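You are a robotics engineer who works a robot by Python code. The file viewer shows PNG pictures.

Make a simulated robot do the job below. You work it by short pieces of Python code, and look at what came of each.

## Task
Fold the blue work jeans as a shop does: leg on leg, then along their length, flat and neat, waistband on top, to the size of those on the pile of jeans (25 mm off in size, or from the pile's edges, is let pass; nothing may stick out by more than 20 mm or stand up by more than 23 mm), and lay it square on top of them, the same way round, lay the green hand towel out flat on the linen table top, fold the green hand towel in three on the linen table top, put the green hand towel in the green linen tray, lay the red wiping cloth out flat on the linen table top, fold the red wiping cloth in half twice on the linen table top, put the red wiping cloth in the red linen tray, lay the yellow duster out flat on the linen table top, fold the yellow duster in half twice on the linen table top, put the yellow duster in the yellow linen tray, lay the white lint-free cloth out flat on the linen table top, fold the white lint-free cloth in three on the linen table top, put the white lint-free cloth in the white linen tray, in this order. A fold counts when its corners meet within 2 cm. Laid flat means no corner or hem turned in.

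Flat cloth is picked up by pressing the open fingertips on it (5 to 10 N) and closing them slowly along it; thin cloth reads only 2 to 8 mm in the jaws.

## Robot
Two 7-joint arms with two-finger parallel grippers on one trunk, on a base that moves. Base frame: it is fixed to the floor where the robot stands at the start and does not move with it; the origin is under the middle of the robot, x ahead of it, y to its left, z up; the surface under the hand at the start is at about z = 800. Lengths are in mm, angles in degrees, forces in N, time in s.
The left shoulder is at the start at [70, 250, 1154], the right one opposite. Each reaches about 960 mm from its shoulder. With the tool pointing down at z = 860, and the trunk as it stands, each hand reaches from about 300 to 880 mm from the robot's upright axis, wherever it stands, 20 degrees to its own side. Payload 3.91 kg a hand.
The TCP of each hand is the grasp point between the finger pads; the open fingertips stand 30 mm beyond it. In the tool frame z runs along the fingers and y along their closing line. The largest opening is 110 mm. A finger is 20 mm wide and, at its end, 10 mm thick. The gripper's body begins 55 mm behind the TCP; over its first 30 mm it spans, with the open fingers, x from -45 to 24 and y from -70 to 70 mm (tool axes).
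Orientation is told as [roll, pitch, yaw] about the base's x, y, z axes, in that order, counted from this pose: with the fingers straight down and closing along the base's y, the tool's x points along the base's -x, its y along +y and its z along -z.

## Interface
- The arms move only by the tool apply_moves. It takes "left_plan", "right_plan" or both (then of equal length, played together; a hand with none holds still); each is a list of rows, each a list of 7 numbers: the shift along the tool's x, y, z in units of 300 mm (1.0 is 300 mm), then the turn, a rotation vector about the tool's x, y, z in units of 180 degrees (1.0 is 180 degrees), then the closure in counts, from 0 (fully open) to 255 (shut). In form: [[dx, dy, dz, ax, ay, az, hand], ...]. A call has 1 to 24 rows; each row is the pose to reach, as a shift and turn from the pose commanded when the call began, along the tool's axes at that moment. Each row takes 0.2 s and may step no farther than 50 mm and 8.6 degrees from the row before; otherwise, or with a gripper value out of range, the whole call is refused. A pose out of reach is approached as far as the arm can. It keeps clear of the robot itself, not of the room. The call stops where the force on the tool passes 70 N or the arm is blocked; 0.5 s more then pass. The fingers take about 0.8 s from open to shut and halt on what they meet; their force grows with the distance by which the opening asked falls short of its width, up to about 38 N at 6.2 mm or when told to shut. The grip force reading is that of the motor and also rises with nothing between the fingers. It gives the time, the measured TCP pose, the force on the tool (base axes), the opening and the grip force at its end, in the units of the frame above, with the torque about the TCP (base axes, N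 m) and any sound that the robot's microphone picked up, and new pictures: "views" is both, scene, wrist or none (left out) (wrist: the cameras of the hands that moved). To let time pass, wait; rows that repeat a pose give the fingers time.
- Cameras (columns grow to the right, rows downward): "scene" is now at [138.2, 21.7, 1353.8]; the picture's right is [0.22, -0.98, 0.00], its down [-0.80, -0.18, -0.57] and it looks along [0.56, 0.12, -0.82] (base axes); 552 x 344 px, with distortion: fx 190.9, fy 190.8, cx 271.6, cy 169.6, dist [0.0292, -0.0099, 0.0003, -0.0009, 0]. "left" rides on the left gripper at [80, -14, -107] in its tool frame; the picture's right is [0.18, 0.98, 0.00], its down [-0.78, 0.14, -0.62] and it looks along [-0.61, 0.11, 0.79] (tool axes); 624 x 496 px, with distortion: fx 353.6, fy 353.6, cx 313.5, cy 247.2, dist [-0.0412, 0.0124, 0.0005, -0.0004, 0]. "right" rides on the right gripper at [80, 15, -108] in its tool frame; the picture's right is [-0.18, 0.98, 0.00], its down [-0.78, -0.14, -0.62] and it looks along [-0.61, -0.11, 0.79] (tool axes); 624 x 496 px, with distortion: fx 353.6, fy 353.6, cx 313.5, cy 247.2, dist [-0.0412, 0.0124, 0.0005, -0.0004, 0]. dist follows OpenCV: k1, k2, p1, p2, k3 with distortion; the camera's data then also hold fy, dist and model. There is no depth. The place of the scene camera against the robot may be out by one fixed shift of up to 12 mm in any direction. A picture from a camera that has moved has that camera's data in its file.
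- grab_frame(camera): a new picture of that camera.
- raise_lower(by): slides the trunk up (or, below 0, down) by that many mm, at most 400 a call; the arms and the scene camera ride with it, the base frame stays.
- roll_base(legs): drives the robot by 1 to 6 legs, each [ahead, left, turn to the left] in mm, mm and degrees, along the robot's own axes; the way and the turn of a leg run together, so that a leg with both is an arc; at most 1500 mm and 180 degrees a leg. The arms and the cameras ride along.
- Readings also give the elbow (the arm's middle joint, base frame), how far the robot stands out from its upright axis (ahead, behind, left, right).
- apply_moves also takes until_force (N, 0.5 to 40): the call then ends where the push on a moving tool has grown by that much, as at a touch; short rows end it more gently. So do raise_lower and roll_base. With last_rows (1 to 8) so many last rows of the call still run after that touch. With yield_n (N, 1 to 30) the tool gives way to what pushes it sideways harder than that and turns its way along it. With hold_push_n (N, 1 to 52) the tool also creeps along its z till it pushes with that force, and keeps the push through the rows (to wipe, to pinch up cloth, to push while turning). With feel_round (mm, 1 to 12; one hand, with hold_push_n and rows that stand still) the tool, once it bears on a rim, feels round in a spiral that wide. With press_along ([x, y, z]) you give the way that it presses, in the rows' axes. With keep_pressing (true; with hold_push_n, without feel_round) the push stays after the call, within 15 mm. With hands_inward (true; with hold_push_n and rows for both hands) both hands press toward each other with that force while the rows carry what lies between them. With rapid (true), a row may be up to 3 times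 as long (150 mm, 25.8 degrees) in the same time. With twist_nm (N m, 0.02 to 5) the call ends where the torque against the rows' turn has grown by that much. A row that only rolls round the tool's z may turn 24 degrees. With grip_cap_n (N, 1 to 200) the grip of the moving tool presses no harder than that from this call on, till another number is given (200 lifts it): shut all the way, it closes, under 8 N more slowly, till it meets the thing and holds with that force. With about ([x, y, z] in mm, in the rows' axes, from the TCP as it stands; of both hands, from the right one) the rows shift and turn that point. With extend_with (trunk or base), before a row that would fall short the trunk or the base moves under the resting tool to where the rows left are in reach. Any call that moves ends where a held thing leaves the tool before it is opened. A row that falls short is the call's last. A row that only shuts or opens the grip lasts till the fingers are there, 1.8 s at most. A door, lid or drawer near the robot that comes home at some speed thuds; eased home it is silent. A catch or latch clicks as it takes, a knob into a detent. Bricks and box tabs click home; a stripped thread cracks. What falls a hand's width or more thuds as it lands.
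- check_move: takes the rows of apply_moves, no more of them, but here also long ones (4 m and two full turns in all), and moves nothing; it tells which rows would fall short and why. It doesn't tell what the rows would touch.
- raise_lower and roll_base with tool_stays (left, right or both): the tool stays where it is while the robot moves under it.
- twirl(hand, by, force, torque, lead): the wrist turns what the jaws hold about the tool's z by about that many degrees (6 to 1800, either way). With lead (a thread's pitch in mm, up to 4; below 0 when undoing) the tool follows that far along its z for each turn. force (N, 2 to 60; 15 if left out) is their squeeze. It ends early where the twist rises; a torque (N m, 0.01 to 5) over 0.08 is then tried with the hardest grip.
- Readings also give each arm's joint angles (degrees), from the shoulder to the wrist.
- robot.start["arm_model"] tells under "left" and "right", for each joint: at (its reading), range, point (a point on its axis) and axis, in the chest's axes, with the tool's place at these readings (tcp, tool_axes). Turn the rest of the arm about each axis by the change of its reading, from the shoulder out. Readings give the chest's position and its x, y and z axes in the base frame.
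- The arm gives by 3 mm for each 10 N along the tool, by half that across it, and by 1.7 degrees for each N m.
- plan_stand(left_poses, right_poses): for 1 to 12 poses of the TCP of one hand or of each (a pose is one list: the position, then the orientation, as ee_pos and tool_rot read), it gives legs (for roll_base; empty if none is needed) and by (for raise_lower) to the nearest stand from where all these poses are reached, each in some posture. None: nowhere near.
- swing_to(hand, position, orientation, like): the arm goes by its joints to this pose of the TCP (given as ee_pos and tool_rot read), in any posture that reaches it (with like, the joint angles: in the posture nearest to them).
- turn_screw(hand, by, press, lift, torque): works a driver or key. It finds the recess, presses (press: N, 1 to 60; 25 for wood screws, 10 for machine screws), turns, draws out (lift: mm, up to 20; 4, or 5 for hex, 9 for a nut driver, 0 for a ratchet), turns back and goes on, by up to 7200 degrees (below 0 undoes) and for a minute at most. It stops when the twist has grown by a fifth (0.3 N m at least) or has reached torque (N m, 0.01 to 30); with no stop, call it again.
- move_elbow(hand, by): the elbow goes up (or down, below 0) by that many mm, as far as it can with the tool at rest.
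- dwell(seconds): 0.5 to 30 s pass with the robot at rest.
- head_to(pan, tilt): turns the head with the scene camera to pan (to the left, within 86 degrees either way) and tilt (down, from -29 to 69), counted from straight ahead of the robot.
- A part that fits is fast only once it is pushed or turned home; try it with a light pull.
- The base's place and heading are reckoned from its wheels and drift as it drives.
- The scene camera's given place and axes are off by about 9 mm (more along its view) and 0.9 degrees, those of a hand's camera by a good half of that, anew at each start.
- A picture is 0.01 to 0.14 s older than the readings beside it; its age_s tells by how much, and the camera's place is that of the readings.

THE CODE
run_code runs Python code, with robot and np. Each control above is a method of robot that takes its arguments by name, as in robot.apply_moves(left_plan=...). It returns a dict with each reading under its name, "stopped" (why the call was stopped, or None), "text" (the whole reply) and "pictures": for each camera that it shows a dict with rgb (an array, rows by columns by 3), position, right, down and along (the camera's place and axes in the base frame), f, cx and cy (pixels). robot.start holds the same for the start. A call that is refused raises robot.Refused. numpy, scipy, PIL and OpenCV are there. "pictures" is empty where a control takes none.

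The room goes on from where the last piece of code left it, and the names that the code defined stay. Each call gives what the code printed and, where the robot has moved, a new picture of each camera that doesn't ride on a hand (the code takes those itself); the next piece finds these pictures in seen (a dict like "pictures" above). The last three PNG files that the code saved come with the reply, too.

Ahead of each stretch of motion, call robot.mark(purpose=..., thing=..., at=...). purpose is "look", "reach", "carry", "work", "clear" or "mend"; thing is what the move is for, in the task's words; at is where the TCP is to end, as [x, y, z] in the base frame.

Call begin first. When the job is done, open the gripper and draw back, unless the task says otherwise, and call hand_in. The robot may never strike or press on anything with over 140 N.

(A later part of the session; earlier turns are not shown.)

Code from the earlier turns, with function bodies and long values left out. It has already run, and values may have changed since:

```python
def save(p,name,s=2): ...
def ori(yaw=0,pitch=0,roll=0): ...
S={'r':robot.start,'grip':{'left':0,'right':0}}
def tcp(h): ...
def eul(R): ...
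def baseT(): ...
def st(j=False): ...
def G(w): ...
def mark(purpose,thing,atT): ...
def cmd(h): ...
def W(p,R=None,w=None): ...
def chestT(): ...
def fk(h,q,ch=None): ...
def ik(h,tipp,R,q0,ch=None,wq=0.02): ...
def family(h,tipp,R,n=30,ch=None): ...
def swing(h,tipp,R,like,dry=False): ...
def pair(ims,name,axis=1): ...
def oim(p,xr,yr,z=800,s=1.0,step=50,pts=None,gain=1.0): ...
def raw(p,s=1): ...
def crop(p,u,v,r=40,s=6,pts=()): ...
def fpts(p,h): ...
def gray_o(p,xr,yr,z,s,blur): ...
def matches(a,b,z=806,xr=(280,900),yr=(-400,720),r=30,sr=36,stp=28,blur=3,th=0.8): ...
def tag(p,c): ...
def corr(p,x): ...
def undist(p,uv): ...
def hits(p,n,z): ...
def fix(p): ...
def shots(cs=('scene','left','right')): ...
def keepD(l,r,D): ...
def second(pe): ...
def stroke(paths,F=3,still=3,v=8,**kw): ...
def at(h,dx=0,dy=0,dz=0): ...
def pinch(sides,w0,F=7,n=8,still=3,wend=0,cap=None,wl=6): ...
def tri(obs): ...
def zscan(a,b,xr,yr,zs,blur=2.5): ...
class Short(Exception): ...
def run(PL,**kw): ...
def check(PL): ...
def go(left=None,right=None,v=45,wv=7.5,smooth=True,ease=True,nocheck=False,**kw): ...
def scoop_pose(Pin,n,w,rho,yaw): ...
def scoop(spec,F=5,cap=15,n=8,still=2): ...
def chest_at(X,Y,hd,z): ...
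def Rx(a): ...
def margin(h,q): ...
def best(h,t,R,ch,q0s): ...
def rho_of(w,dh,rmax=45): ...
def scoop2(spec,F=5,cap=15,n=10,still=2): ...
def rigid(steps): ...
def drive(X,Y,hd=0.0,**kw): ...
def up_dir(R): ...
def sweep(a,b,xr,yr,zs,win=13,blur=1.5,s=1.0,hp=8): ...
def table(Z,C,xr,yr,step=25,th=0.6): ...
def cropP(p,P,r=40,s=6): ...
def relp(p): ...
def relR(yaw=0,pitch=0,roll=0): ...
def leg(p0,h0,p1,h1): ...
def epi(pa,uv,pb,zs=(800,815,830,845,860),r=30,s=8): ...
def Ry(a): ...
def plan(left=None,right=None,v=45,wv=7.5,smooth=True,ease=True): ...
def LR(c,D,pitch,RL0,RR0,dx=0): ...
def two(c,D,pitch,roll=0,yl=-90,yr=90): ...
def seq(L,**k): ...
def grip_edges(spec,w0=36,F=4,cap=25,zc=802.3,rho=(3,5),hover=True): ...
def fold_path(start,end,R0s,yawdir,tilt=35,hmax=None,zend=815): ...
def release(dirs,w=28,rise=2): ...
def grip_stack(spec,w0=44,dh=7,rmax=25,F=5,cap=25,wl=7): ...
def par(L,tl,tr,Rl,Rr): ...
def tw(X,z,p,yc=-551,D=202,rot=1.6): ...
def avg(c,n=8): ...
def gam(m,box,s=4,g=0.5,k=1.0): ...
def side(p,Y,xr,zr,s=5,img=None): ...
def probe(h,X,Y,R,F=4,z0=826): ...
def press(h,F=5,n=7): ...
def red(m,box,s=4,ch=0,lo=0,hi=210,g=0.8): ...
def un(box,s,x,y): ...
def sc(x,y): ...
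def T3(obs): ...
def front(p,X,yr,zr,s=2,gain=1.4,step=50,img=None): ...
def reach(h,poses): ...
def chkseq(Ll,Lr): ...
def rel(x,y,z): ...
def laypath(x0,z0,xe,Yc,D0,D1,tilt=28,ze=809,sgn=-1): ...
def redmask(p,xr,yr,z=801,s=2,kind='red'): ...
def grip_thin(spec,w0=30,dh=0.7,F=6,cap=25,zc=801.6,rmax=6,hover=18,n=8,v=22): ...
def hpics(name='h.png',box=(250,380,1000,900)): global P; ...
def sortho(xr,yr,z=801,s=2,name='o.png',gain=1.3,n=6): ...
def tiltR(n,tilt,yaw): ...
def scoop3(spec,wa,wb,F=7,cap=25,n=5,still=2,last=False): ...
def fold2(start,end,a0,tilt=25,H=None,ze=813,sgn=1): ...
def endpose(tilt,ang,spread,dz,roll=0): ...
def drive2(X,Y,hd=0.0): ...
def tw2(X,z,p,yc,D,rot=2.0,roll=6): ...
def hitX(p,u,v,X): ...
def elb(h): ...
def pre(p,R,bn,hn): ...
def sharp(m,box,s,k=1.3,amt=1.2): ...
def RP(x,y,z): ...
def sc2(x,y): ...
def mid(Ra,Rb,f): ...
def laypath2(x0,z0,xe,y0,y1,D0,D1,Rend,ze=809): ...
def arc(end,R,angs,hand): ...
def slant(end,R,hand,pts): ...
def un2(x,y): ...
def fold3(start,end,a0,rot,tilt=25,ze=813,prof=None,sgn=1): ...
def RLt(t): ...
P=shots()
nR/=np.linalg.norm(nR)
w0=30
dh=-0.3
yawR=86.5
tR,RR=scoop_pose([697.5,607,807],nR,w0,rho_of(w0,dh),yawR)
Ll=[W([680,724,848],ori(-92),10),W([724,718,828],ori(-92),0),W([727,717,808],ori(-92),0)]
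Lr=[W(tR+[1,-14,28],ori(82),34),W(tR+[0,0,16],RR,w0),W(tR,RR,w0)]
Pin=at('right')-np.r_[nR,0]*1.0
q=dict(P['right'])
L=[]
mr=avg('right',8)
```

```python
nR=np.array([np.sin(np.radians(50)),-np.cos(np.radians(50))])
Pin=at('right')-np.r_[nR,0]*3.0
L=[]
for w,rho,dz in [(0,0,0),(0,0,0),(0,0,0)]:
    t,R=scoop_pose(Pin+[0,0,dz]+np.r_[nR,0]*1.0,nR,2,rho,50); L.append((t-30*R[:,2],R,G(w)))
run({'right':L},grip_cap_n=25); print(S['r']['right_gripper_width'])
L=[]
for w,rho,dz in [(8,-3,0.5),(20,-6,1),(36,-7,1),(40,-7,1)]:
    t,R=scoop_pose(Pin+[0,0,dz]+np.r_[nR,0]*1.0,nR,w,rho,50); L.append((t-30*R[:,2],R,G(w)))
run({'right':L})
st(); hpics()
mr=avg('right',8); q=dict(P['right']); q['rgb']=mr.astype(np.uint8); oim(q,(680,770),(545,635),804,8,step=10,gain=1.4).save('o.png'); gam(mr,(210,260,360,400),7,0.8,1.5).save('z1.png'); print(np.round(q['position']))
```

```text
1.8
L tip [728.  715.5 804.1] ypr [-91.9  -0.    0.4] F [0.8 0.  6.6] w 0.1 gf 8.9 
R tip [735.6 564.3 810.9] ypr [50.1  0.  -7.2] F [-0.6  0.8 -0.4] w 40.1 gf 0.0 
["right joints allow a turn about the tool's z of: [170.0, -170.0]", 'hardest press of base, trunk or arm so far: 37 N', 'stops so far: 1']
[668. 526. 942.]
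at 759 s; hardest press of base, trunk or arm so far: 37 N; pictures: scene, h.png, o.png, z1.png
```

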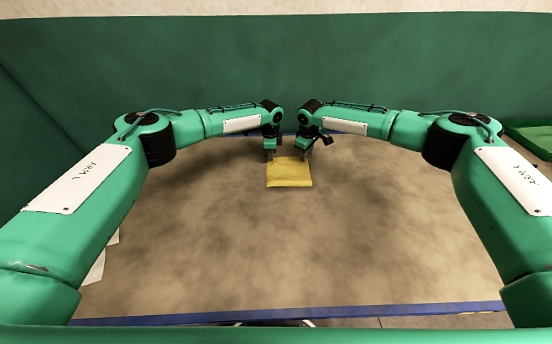

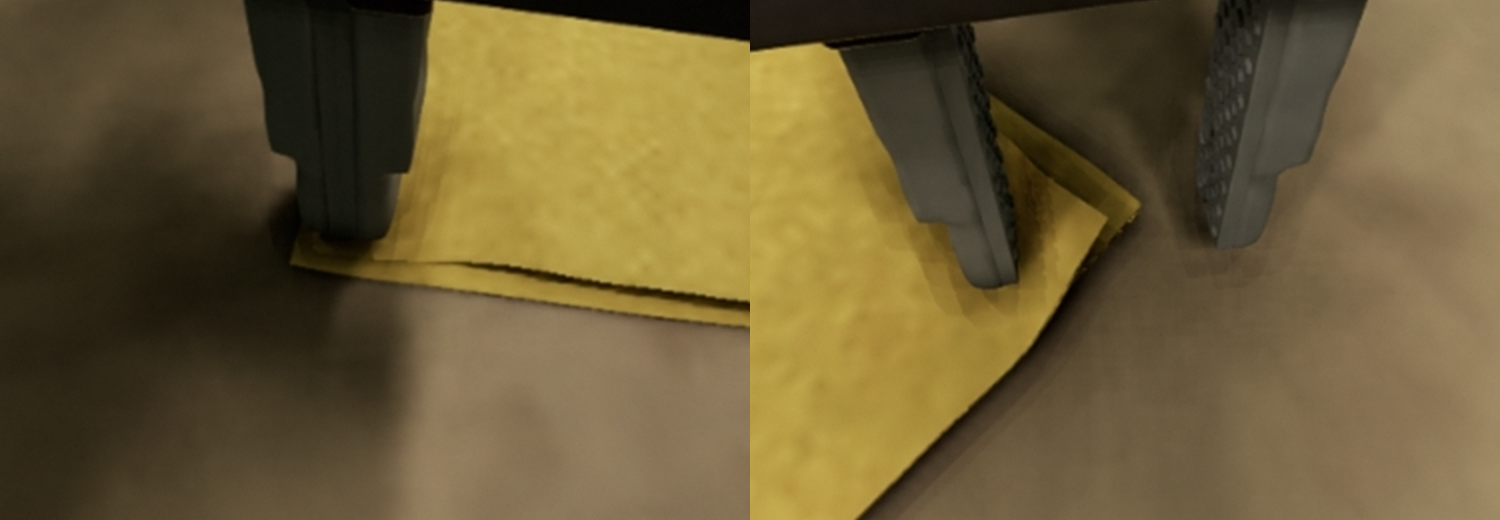

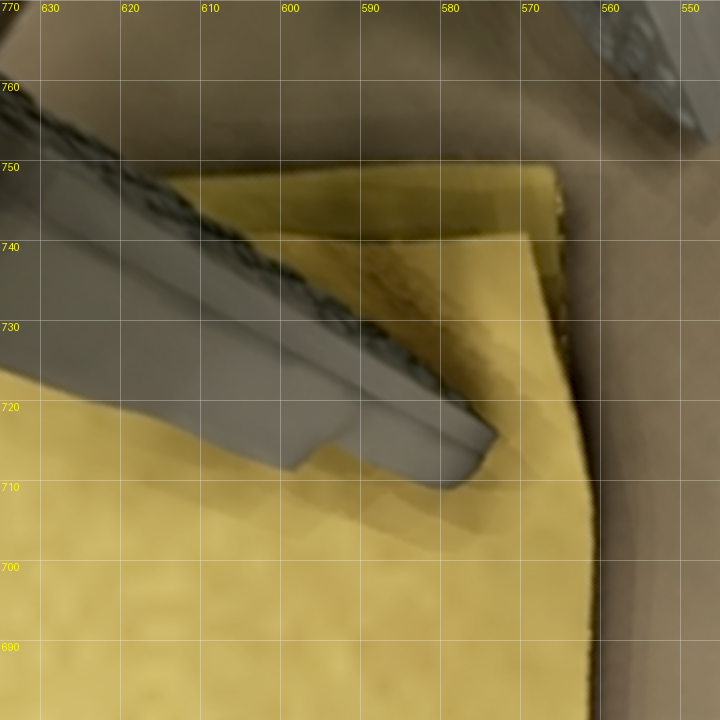

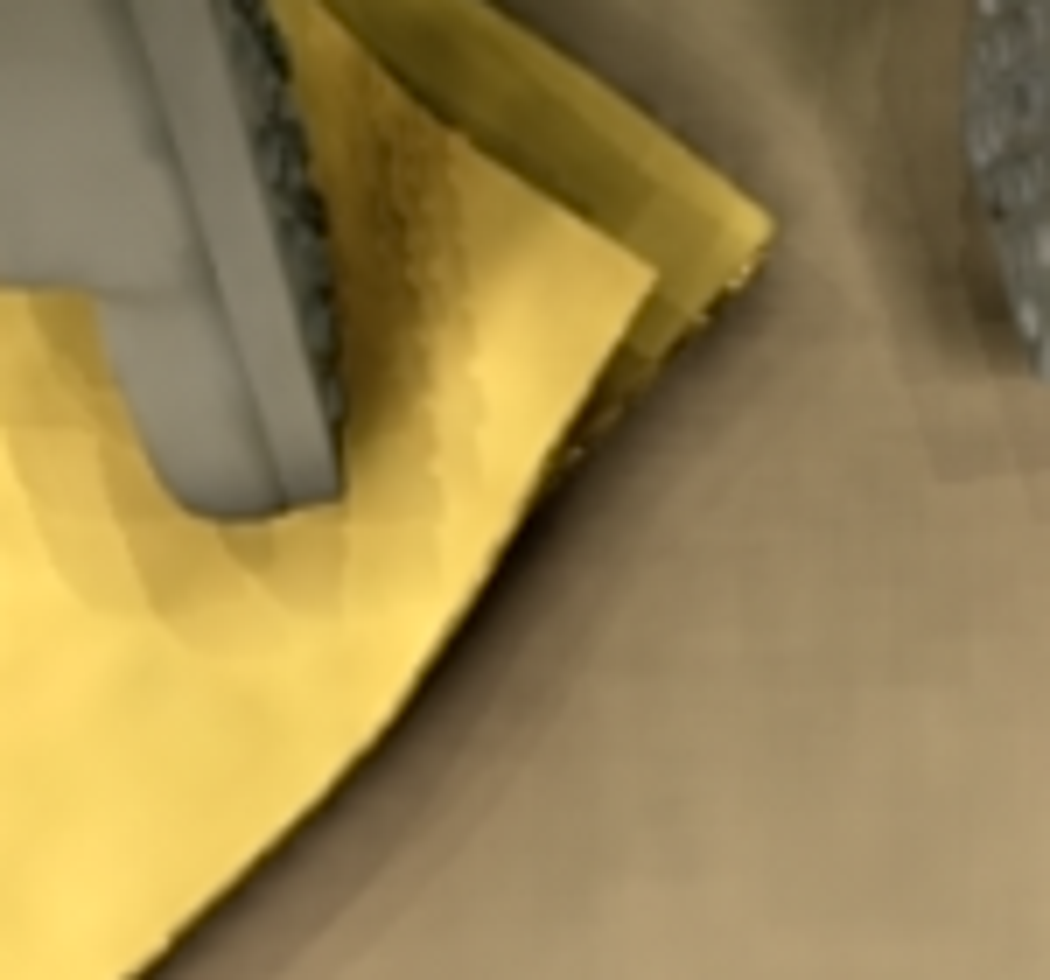

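```python
tr=at('right'); tl=at('left')
mark('reach','yellow duster',[690,560,890])
go([W(tl+[0,0,18],None,0),W([680,735,858],ori(-90),42)],[W(tr+[0,0,18],None,40),W([700,560,855],ori(80),46)],v=25)
st(True)
P=shots()
mr=avg('right',8); gam(mr,(230,240,420,400),5,0.8,1.3).save('z1.png')
pair([oim(P['left'],(550,780),(620,790),803,4,step=20),oim(P['right'],(550,780),(530,700),803,4,step=20)],'o.png'); print(np.round(P['right']['position']))
```

```text
L tip [680.4 736.9 857.4] ypr [-90.    0.1  -0.5] F [-0.1 -0.4 -0.1] w 41.9 gf 0.0 [  89   15 -100   72   92  -80  -33]
R tip [700.2 561.2 853.6] ypr [79.5 -0.2  0.2] F [0.3 0.3 0.1] w 46.1 gf 0.2 [ 87  25 -98  74  90 -80 -30]
["left joints allow a turn about the tool's z of: [130.0, -200.0]", "right joints allow a turn about the tool's z of: [200.0, -140.0]", 'hardest press of base, trunk or arm so far: 37 N', 'stops so far: 1']
[678. 490. 987.]
at 761 s; hardest press of base, trunk or arm so far: 37 N; pictures: scene, z1.png, o.png
```

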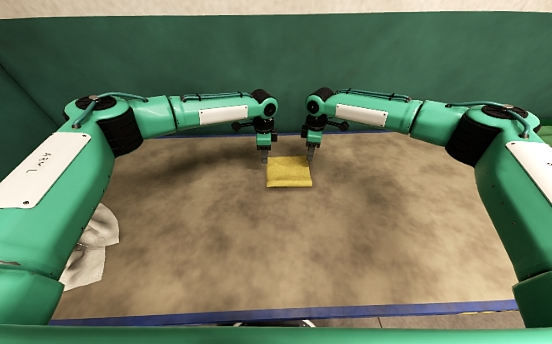

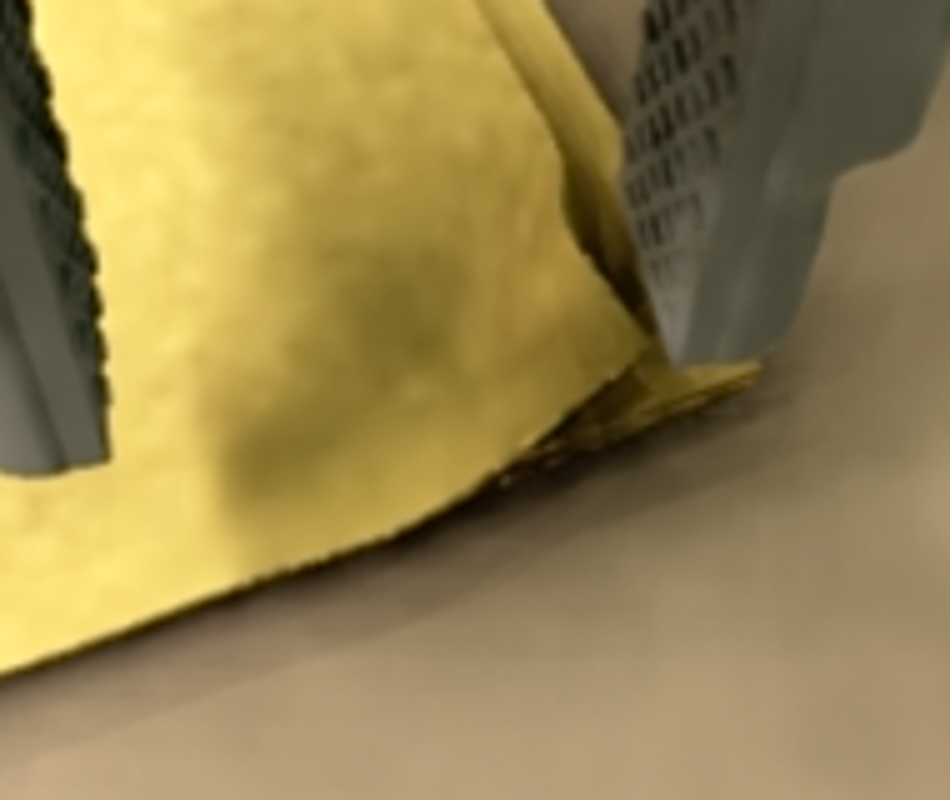

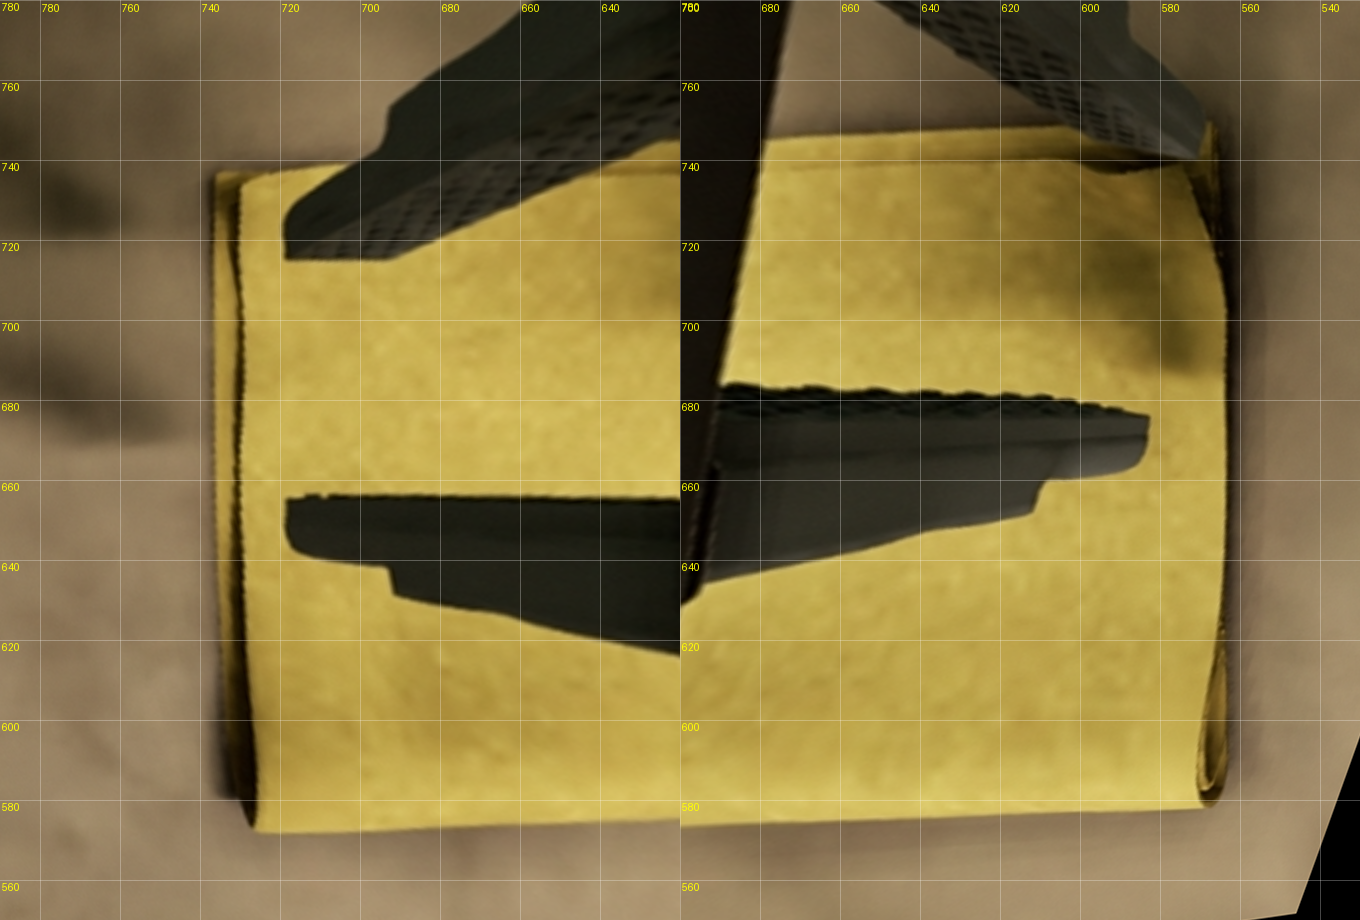

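```python
rot=1.7; nF=-np.array([np.cos(np.radians(rot)),np.sin(np.radians(rot))]); w0=46; dh=3.3
tL,RL=scoop_pose([608,716.5,807],nF,w0,rho_of(w0,dh),-90+rot); tR,RR=scoop_pose([612,580.5,807],nF,w0,rho_of(w0,dh),90+rot)
mark('reach','yellow duster',tR+[0,0,30])
go([W(tL+[18,4,44],RL,w0),W(tL+[0,0,20],RL,w0),W(tL,RL,w0)],[W(tR+[20,-6,44],RR,w0),W(tR+[0,0,20],RR,w0),W(tR,RR,w0)],v=25)
hpics('h0.png')
scoop3({'left':(nF,dh,14,-90+rot),'right':(nF,dh,14,90+rot)},w0,0,F=6.5,n=7,still=3,last=True)
st(True); hpics()
```

```text
L tip [605.7 715.4 805.6] ypr [-88.2  -0.2  14.3] F [-0.4 -1.   7.8] w 8.8 gf 22.5 [  86   18 -106   95   69  -71   -5]
R tip [609.9 580.2 804.8] ypr [ 91.8  -0.1 -14.4] F [-1.2 -1.1  7.1] w 7.6 gf 25.7 [  83   33 -103  102   66  -71  -17]
["left joints allow a turn about the tool's z of: [170.0, -230.0]", "right joints allow a turn about the tool's z of: [250.0, -160.0]", 'hardest press of base, trunk or arm so far: 37 N', 'stops so far: 1']
at 766 s; hardest press of base, trunk or arm so far: 37 N; pictures: scene, h0.png, h.png
```

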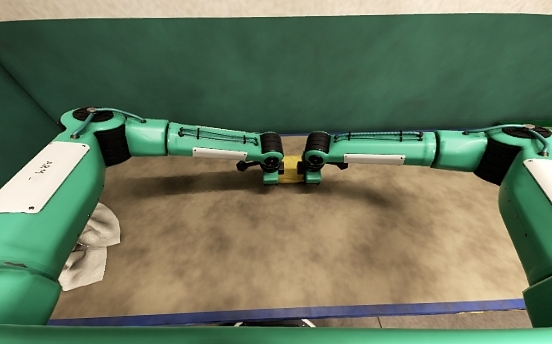

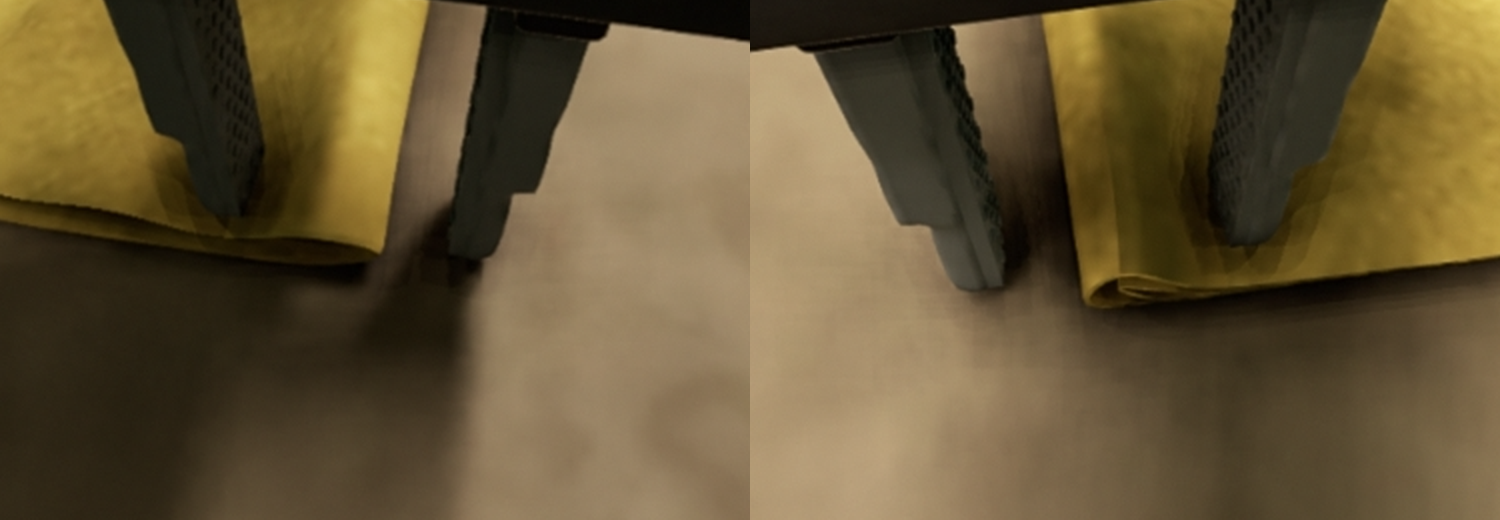

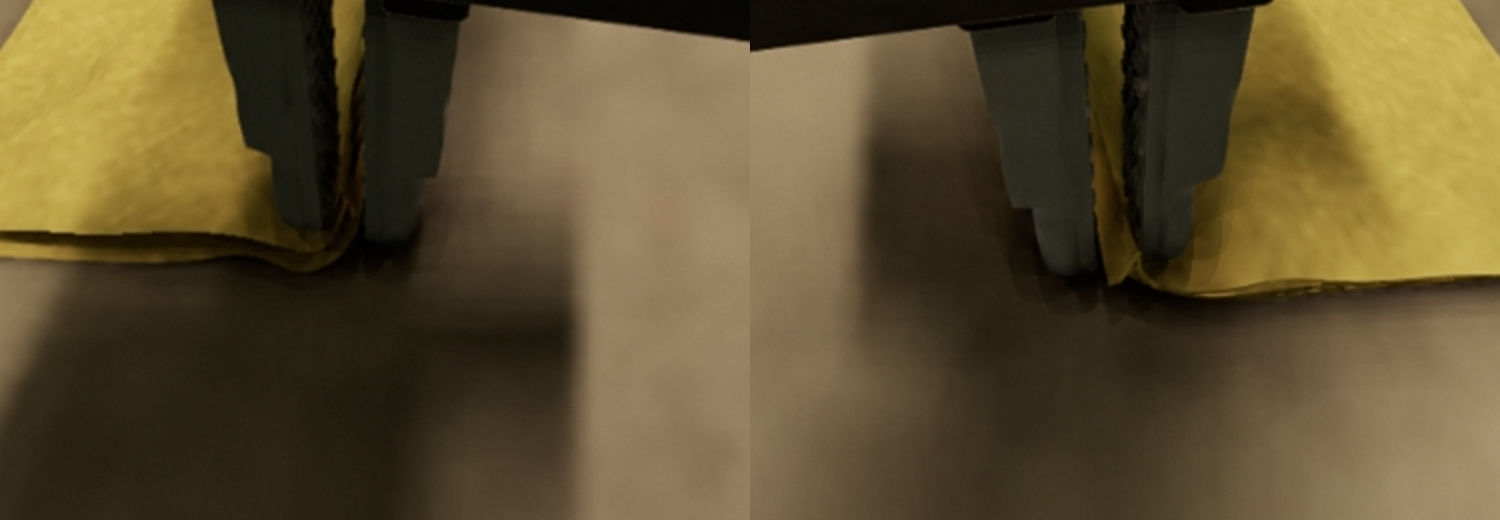

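```python
mr=avg('right',10); ml=avg('left',10)
gam(mr,(250,230,380,370),7,0.55,1.8).save('z1.png'); gam(ml,(230,200,360,340),7,0.55,1.8).save('z2.png')
q=dict(P['right']); q['rgb']=mr.astype(np.uint8); oim(q,(570,780),(530,700),803,4,step=20,gain=1.3).save('o.png')
```

```text
at 766 s; hardest press of base, trunk or arm so far: 37 N; pictures: z1.png, z2.png, o.png
```

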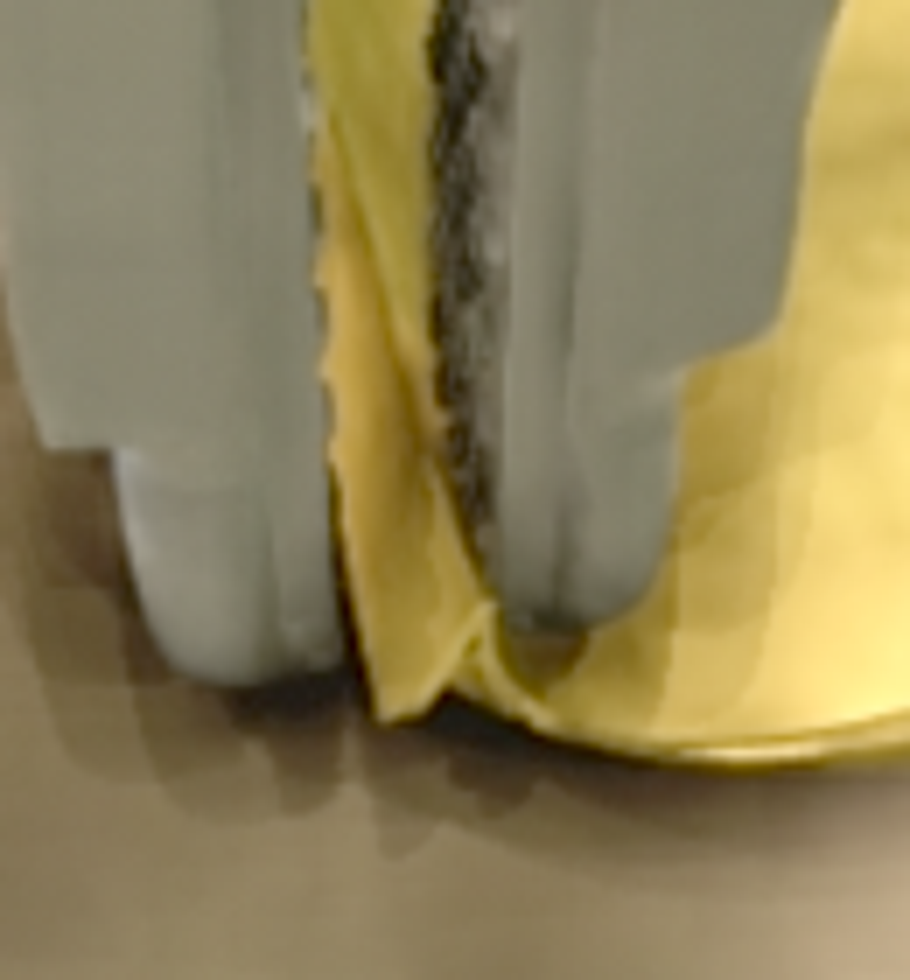

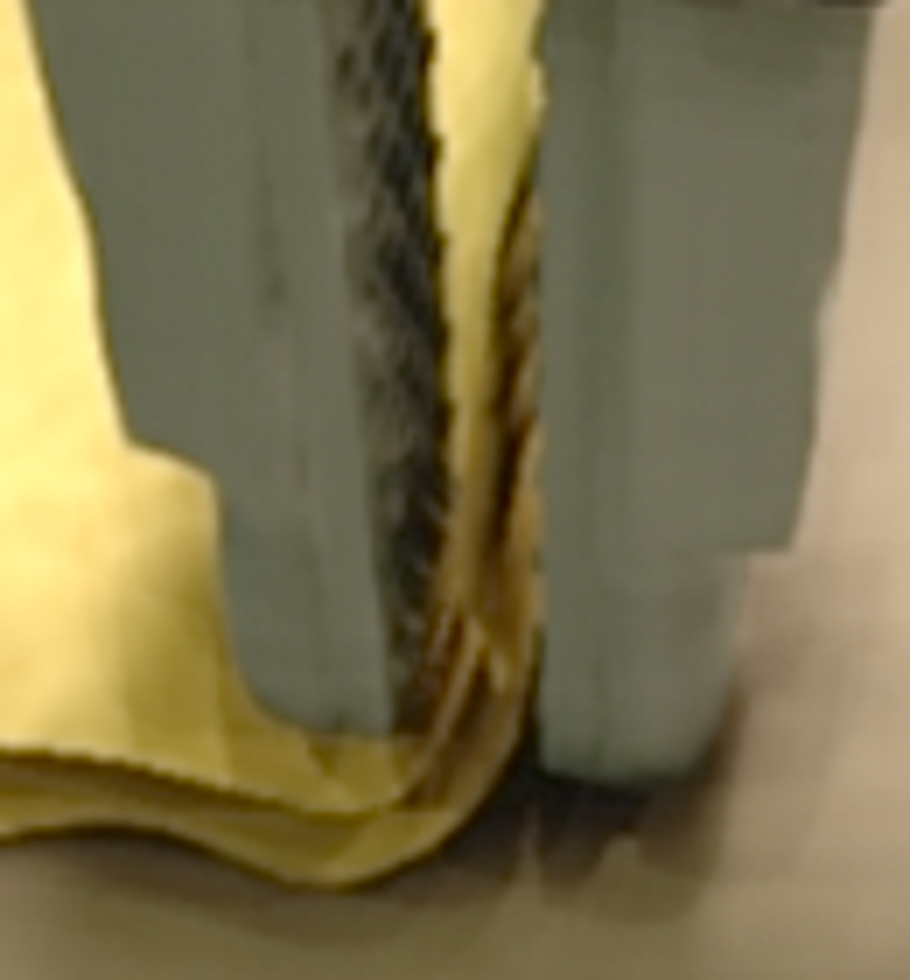

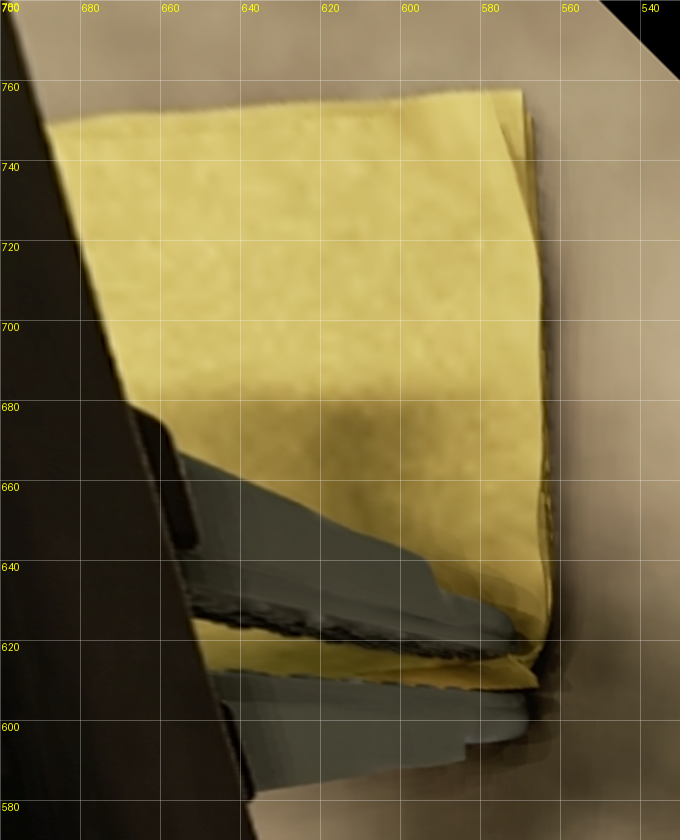

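```python
mark('carry','yellow duster',[712,-928,850])
yc=648; D=135
pts=[(606,835,6),(598,890,0),(575,970,0),(535,1045,0),(500,1075,0)]
LR=[tw2(X,z,p,yc-10*i/4,D,rot=1.7*(1-i/4),roll=6*min(1,(i+1)/3)) for i,(X,z,p) in enumerate(pts)]
print(np.round(eul(LR[0][0][1])),np.round(eul(tcp('left')[1])))
go([a for a,b in LR],[b for a,b in LR],v=26)
st(True); print(elb('right'),baseT())
P=shots(); pair([raw(P['left'],1.5).rotate(180),raw(P['right'],1.5).rotate(180)],'h.png'); save(P['scene'],'s.png',2)
```

```text
[-88.  -2.  -6.] [-88.  -0.  14.]
L tip [ 501.4  706.4 1072.9] ypr [-89.7  -6.   -0.3] F [ 0.9  0.1 -0.6] w 4.8 gf 21.0 [104  24 -86 106 106 -90  -7]
R tip [ 501.2  571.7 1074.6] ypr [90.1 -5.7  0.1] F [ 0.2  0.4 -0.1] w 6.9 gf 22.5 [104  41 -85 113 107 -93 -16]
["left joints allow a turn about the tool's z of: [160.0, -220.0]", "right joints allow a turn about the tool's z of: [210.0, -160.0]", 'hardest press of base, trunk or arm so far: 37 N', 'stops so far: 1']
[ 381.04282066  198.63333535 1235.56305182] (array([ -1.34101702, 697.47037333]), 0.0, array([   6.17935049,  695.80481863, 1159.3       ]), np.float64(0.14024927216770589))
at 771 s; hardest press of base, trunk or arm so far: 37 N; pictures: scene, h.png, s.png
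```

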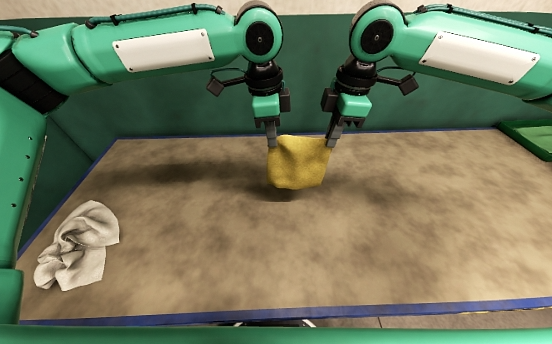

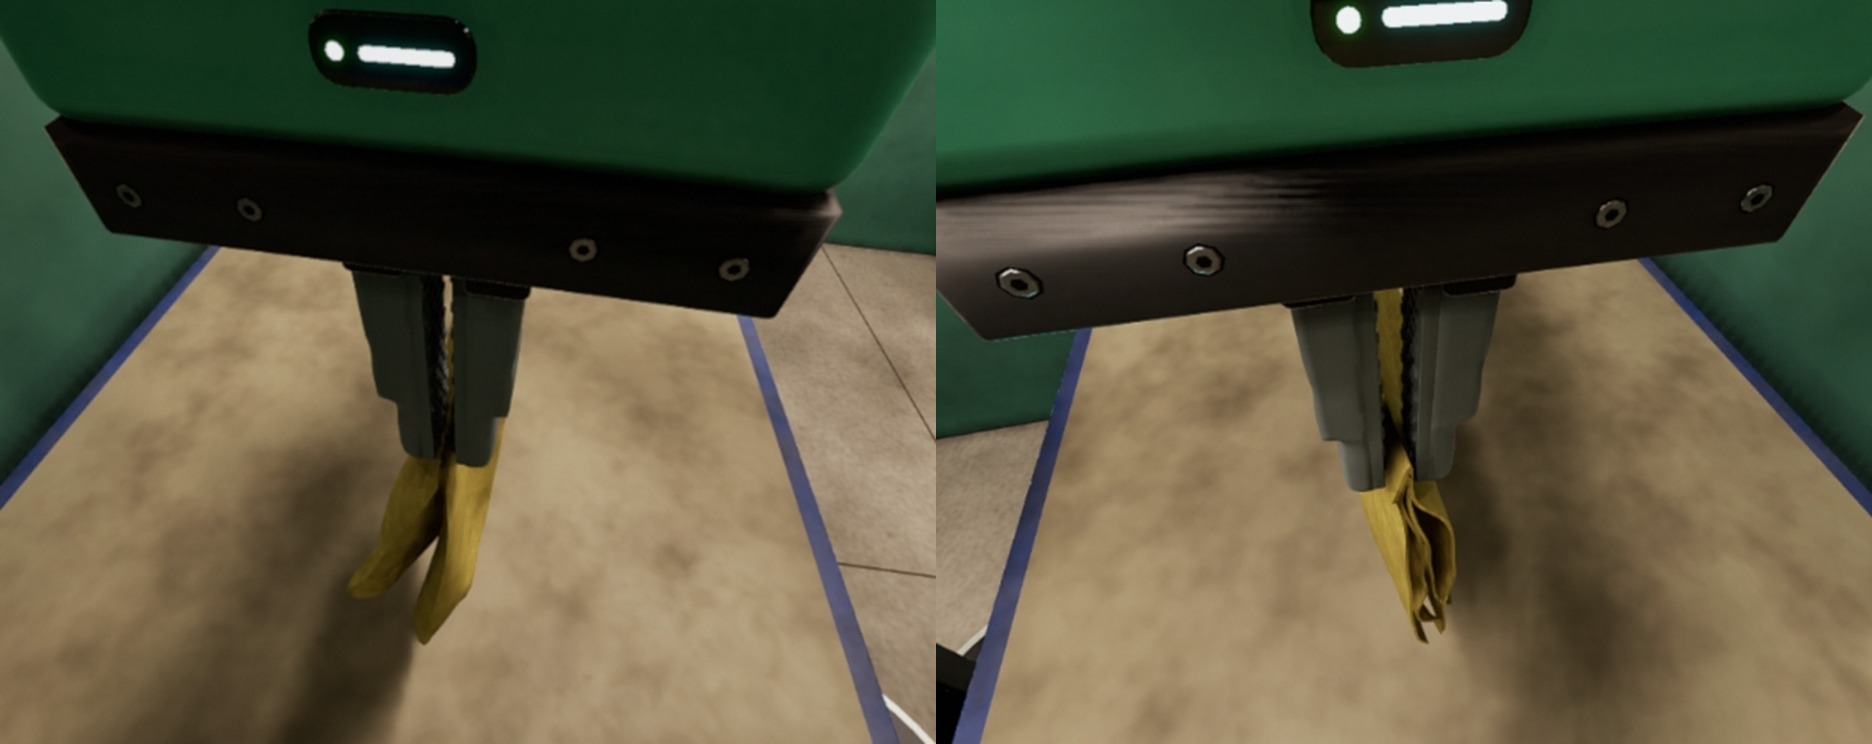

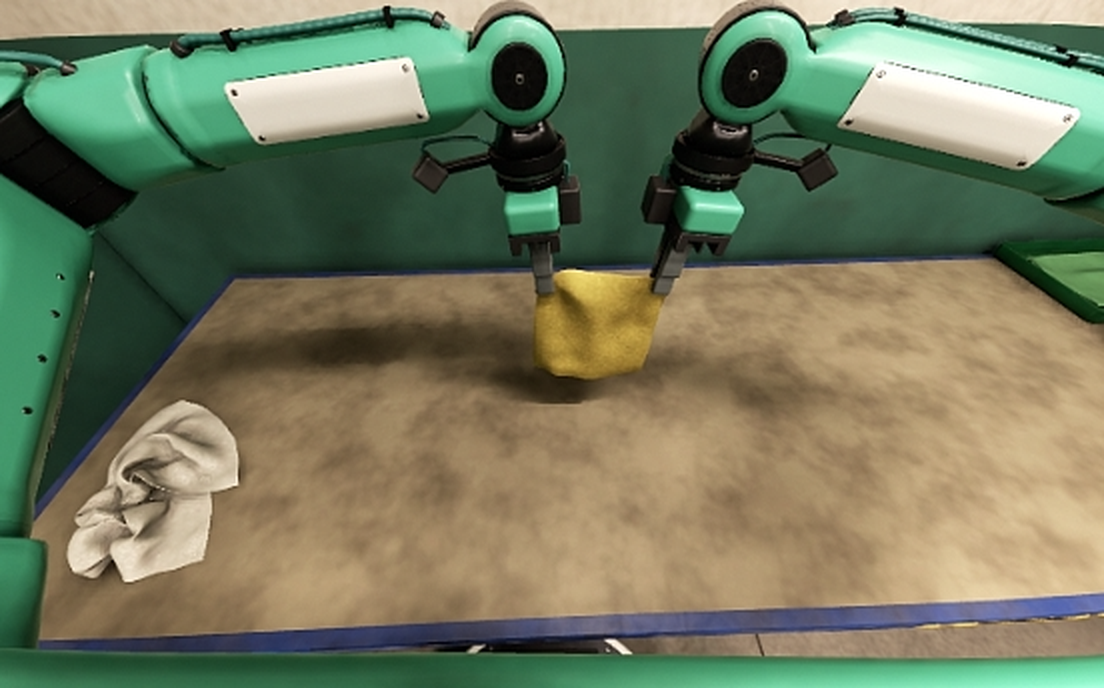

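```python
a,b=tw2(501,1076,0,639,138,rot=0,roll=5); go([a],[b],v=10)
drive2(20,-720,0.0)
print(baseT(),elb('right')); print([l for l in S['r']['text'].split('\n') if 'stands out' in l])
P=shots(); save(P['scene'],'s.png',2)
q=sortho((180,960),(-1450,-400),z=840,s=1,name='o.png')
```

```text
(array([   9.46460524, -709.1347342 ]), -0.09999999999999964, array([  13.91434627, -705.1098361 , 1159.        ]), np.float64(-0.30924464754108555)) [  385.60048967 -1203.47158248  1238.11330774]
['stands out: [556.0, 290.0, 456.0, 564.0]']
at 781 s; hardest press of base, trunk or arm so far: 37 N; pictures: scene, s.png, o.png
```

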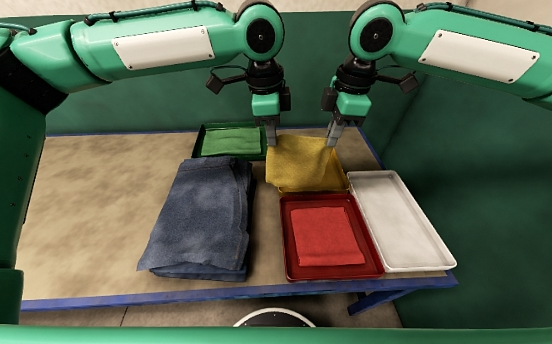

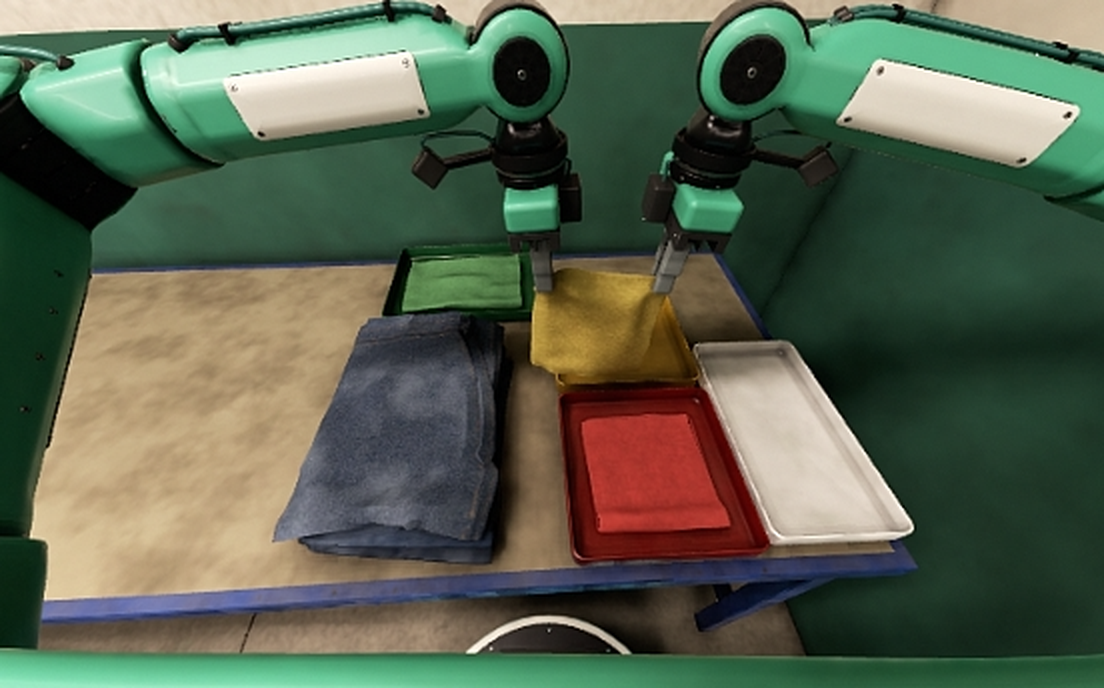

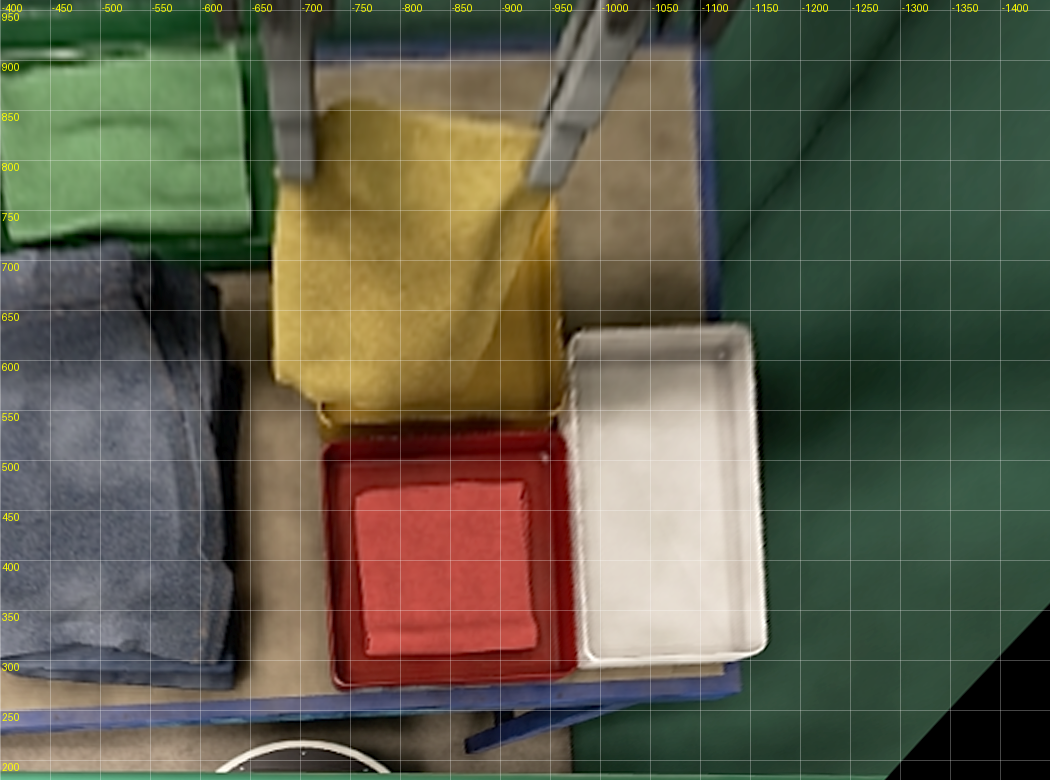

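```python
drive(48,-772,2.8)
print(baseT(),elb('right')); st()
P=shots(); pair([raw(P['left'],1.5).rotate(180),raw(P['right'],1.5).rotate(180)],'h.png'); save(P['scene'],'s.png',2)
pair([oim(P['left'],(250,900),(-1050,-650),840,1.5),oim(P['right'],(250,900),(-1050,-650),840,1.5)],'o.png')
```

```text
(array([  44.59370876, -767.91769164]), 2.5999999999999996, array([  50.48876165, -766.41491044, 1158.9       ]), np.float64(2.8514190138049917)) [  449.06823802 -1243.53099817  1237.91474987]
L tip [ 543.8 -734.5 1077.9] ypr [-87.4  -5.2   0.2] F [ 0.4 -0.8 -0.2] w 4.8 gf 21.6 
R tip [ 551.3 -870.7 1075.4] ypr [92.3 -5.   0.2] F [-0.2  1.  -0.2] w 6.9 gf 22.9 
['hardest press of base, trunk or arm so far: 37 N', 'stops so far: 1']
at 784 s; hardest press of base, trunk or arm so far: 37 N; pictures: scene, h.png, s.png, o.png
```

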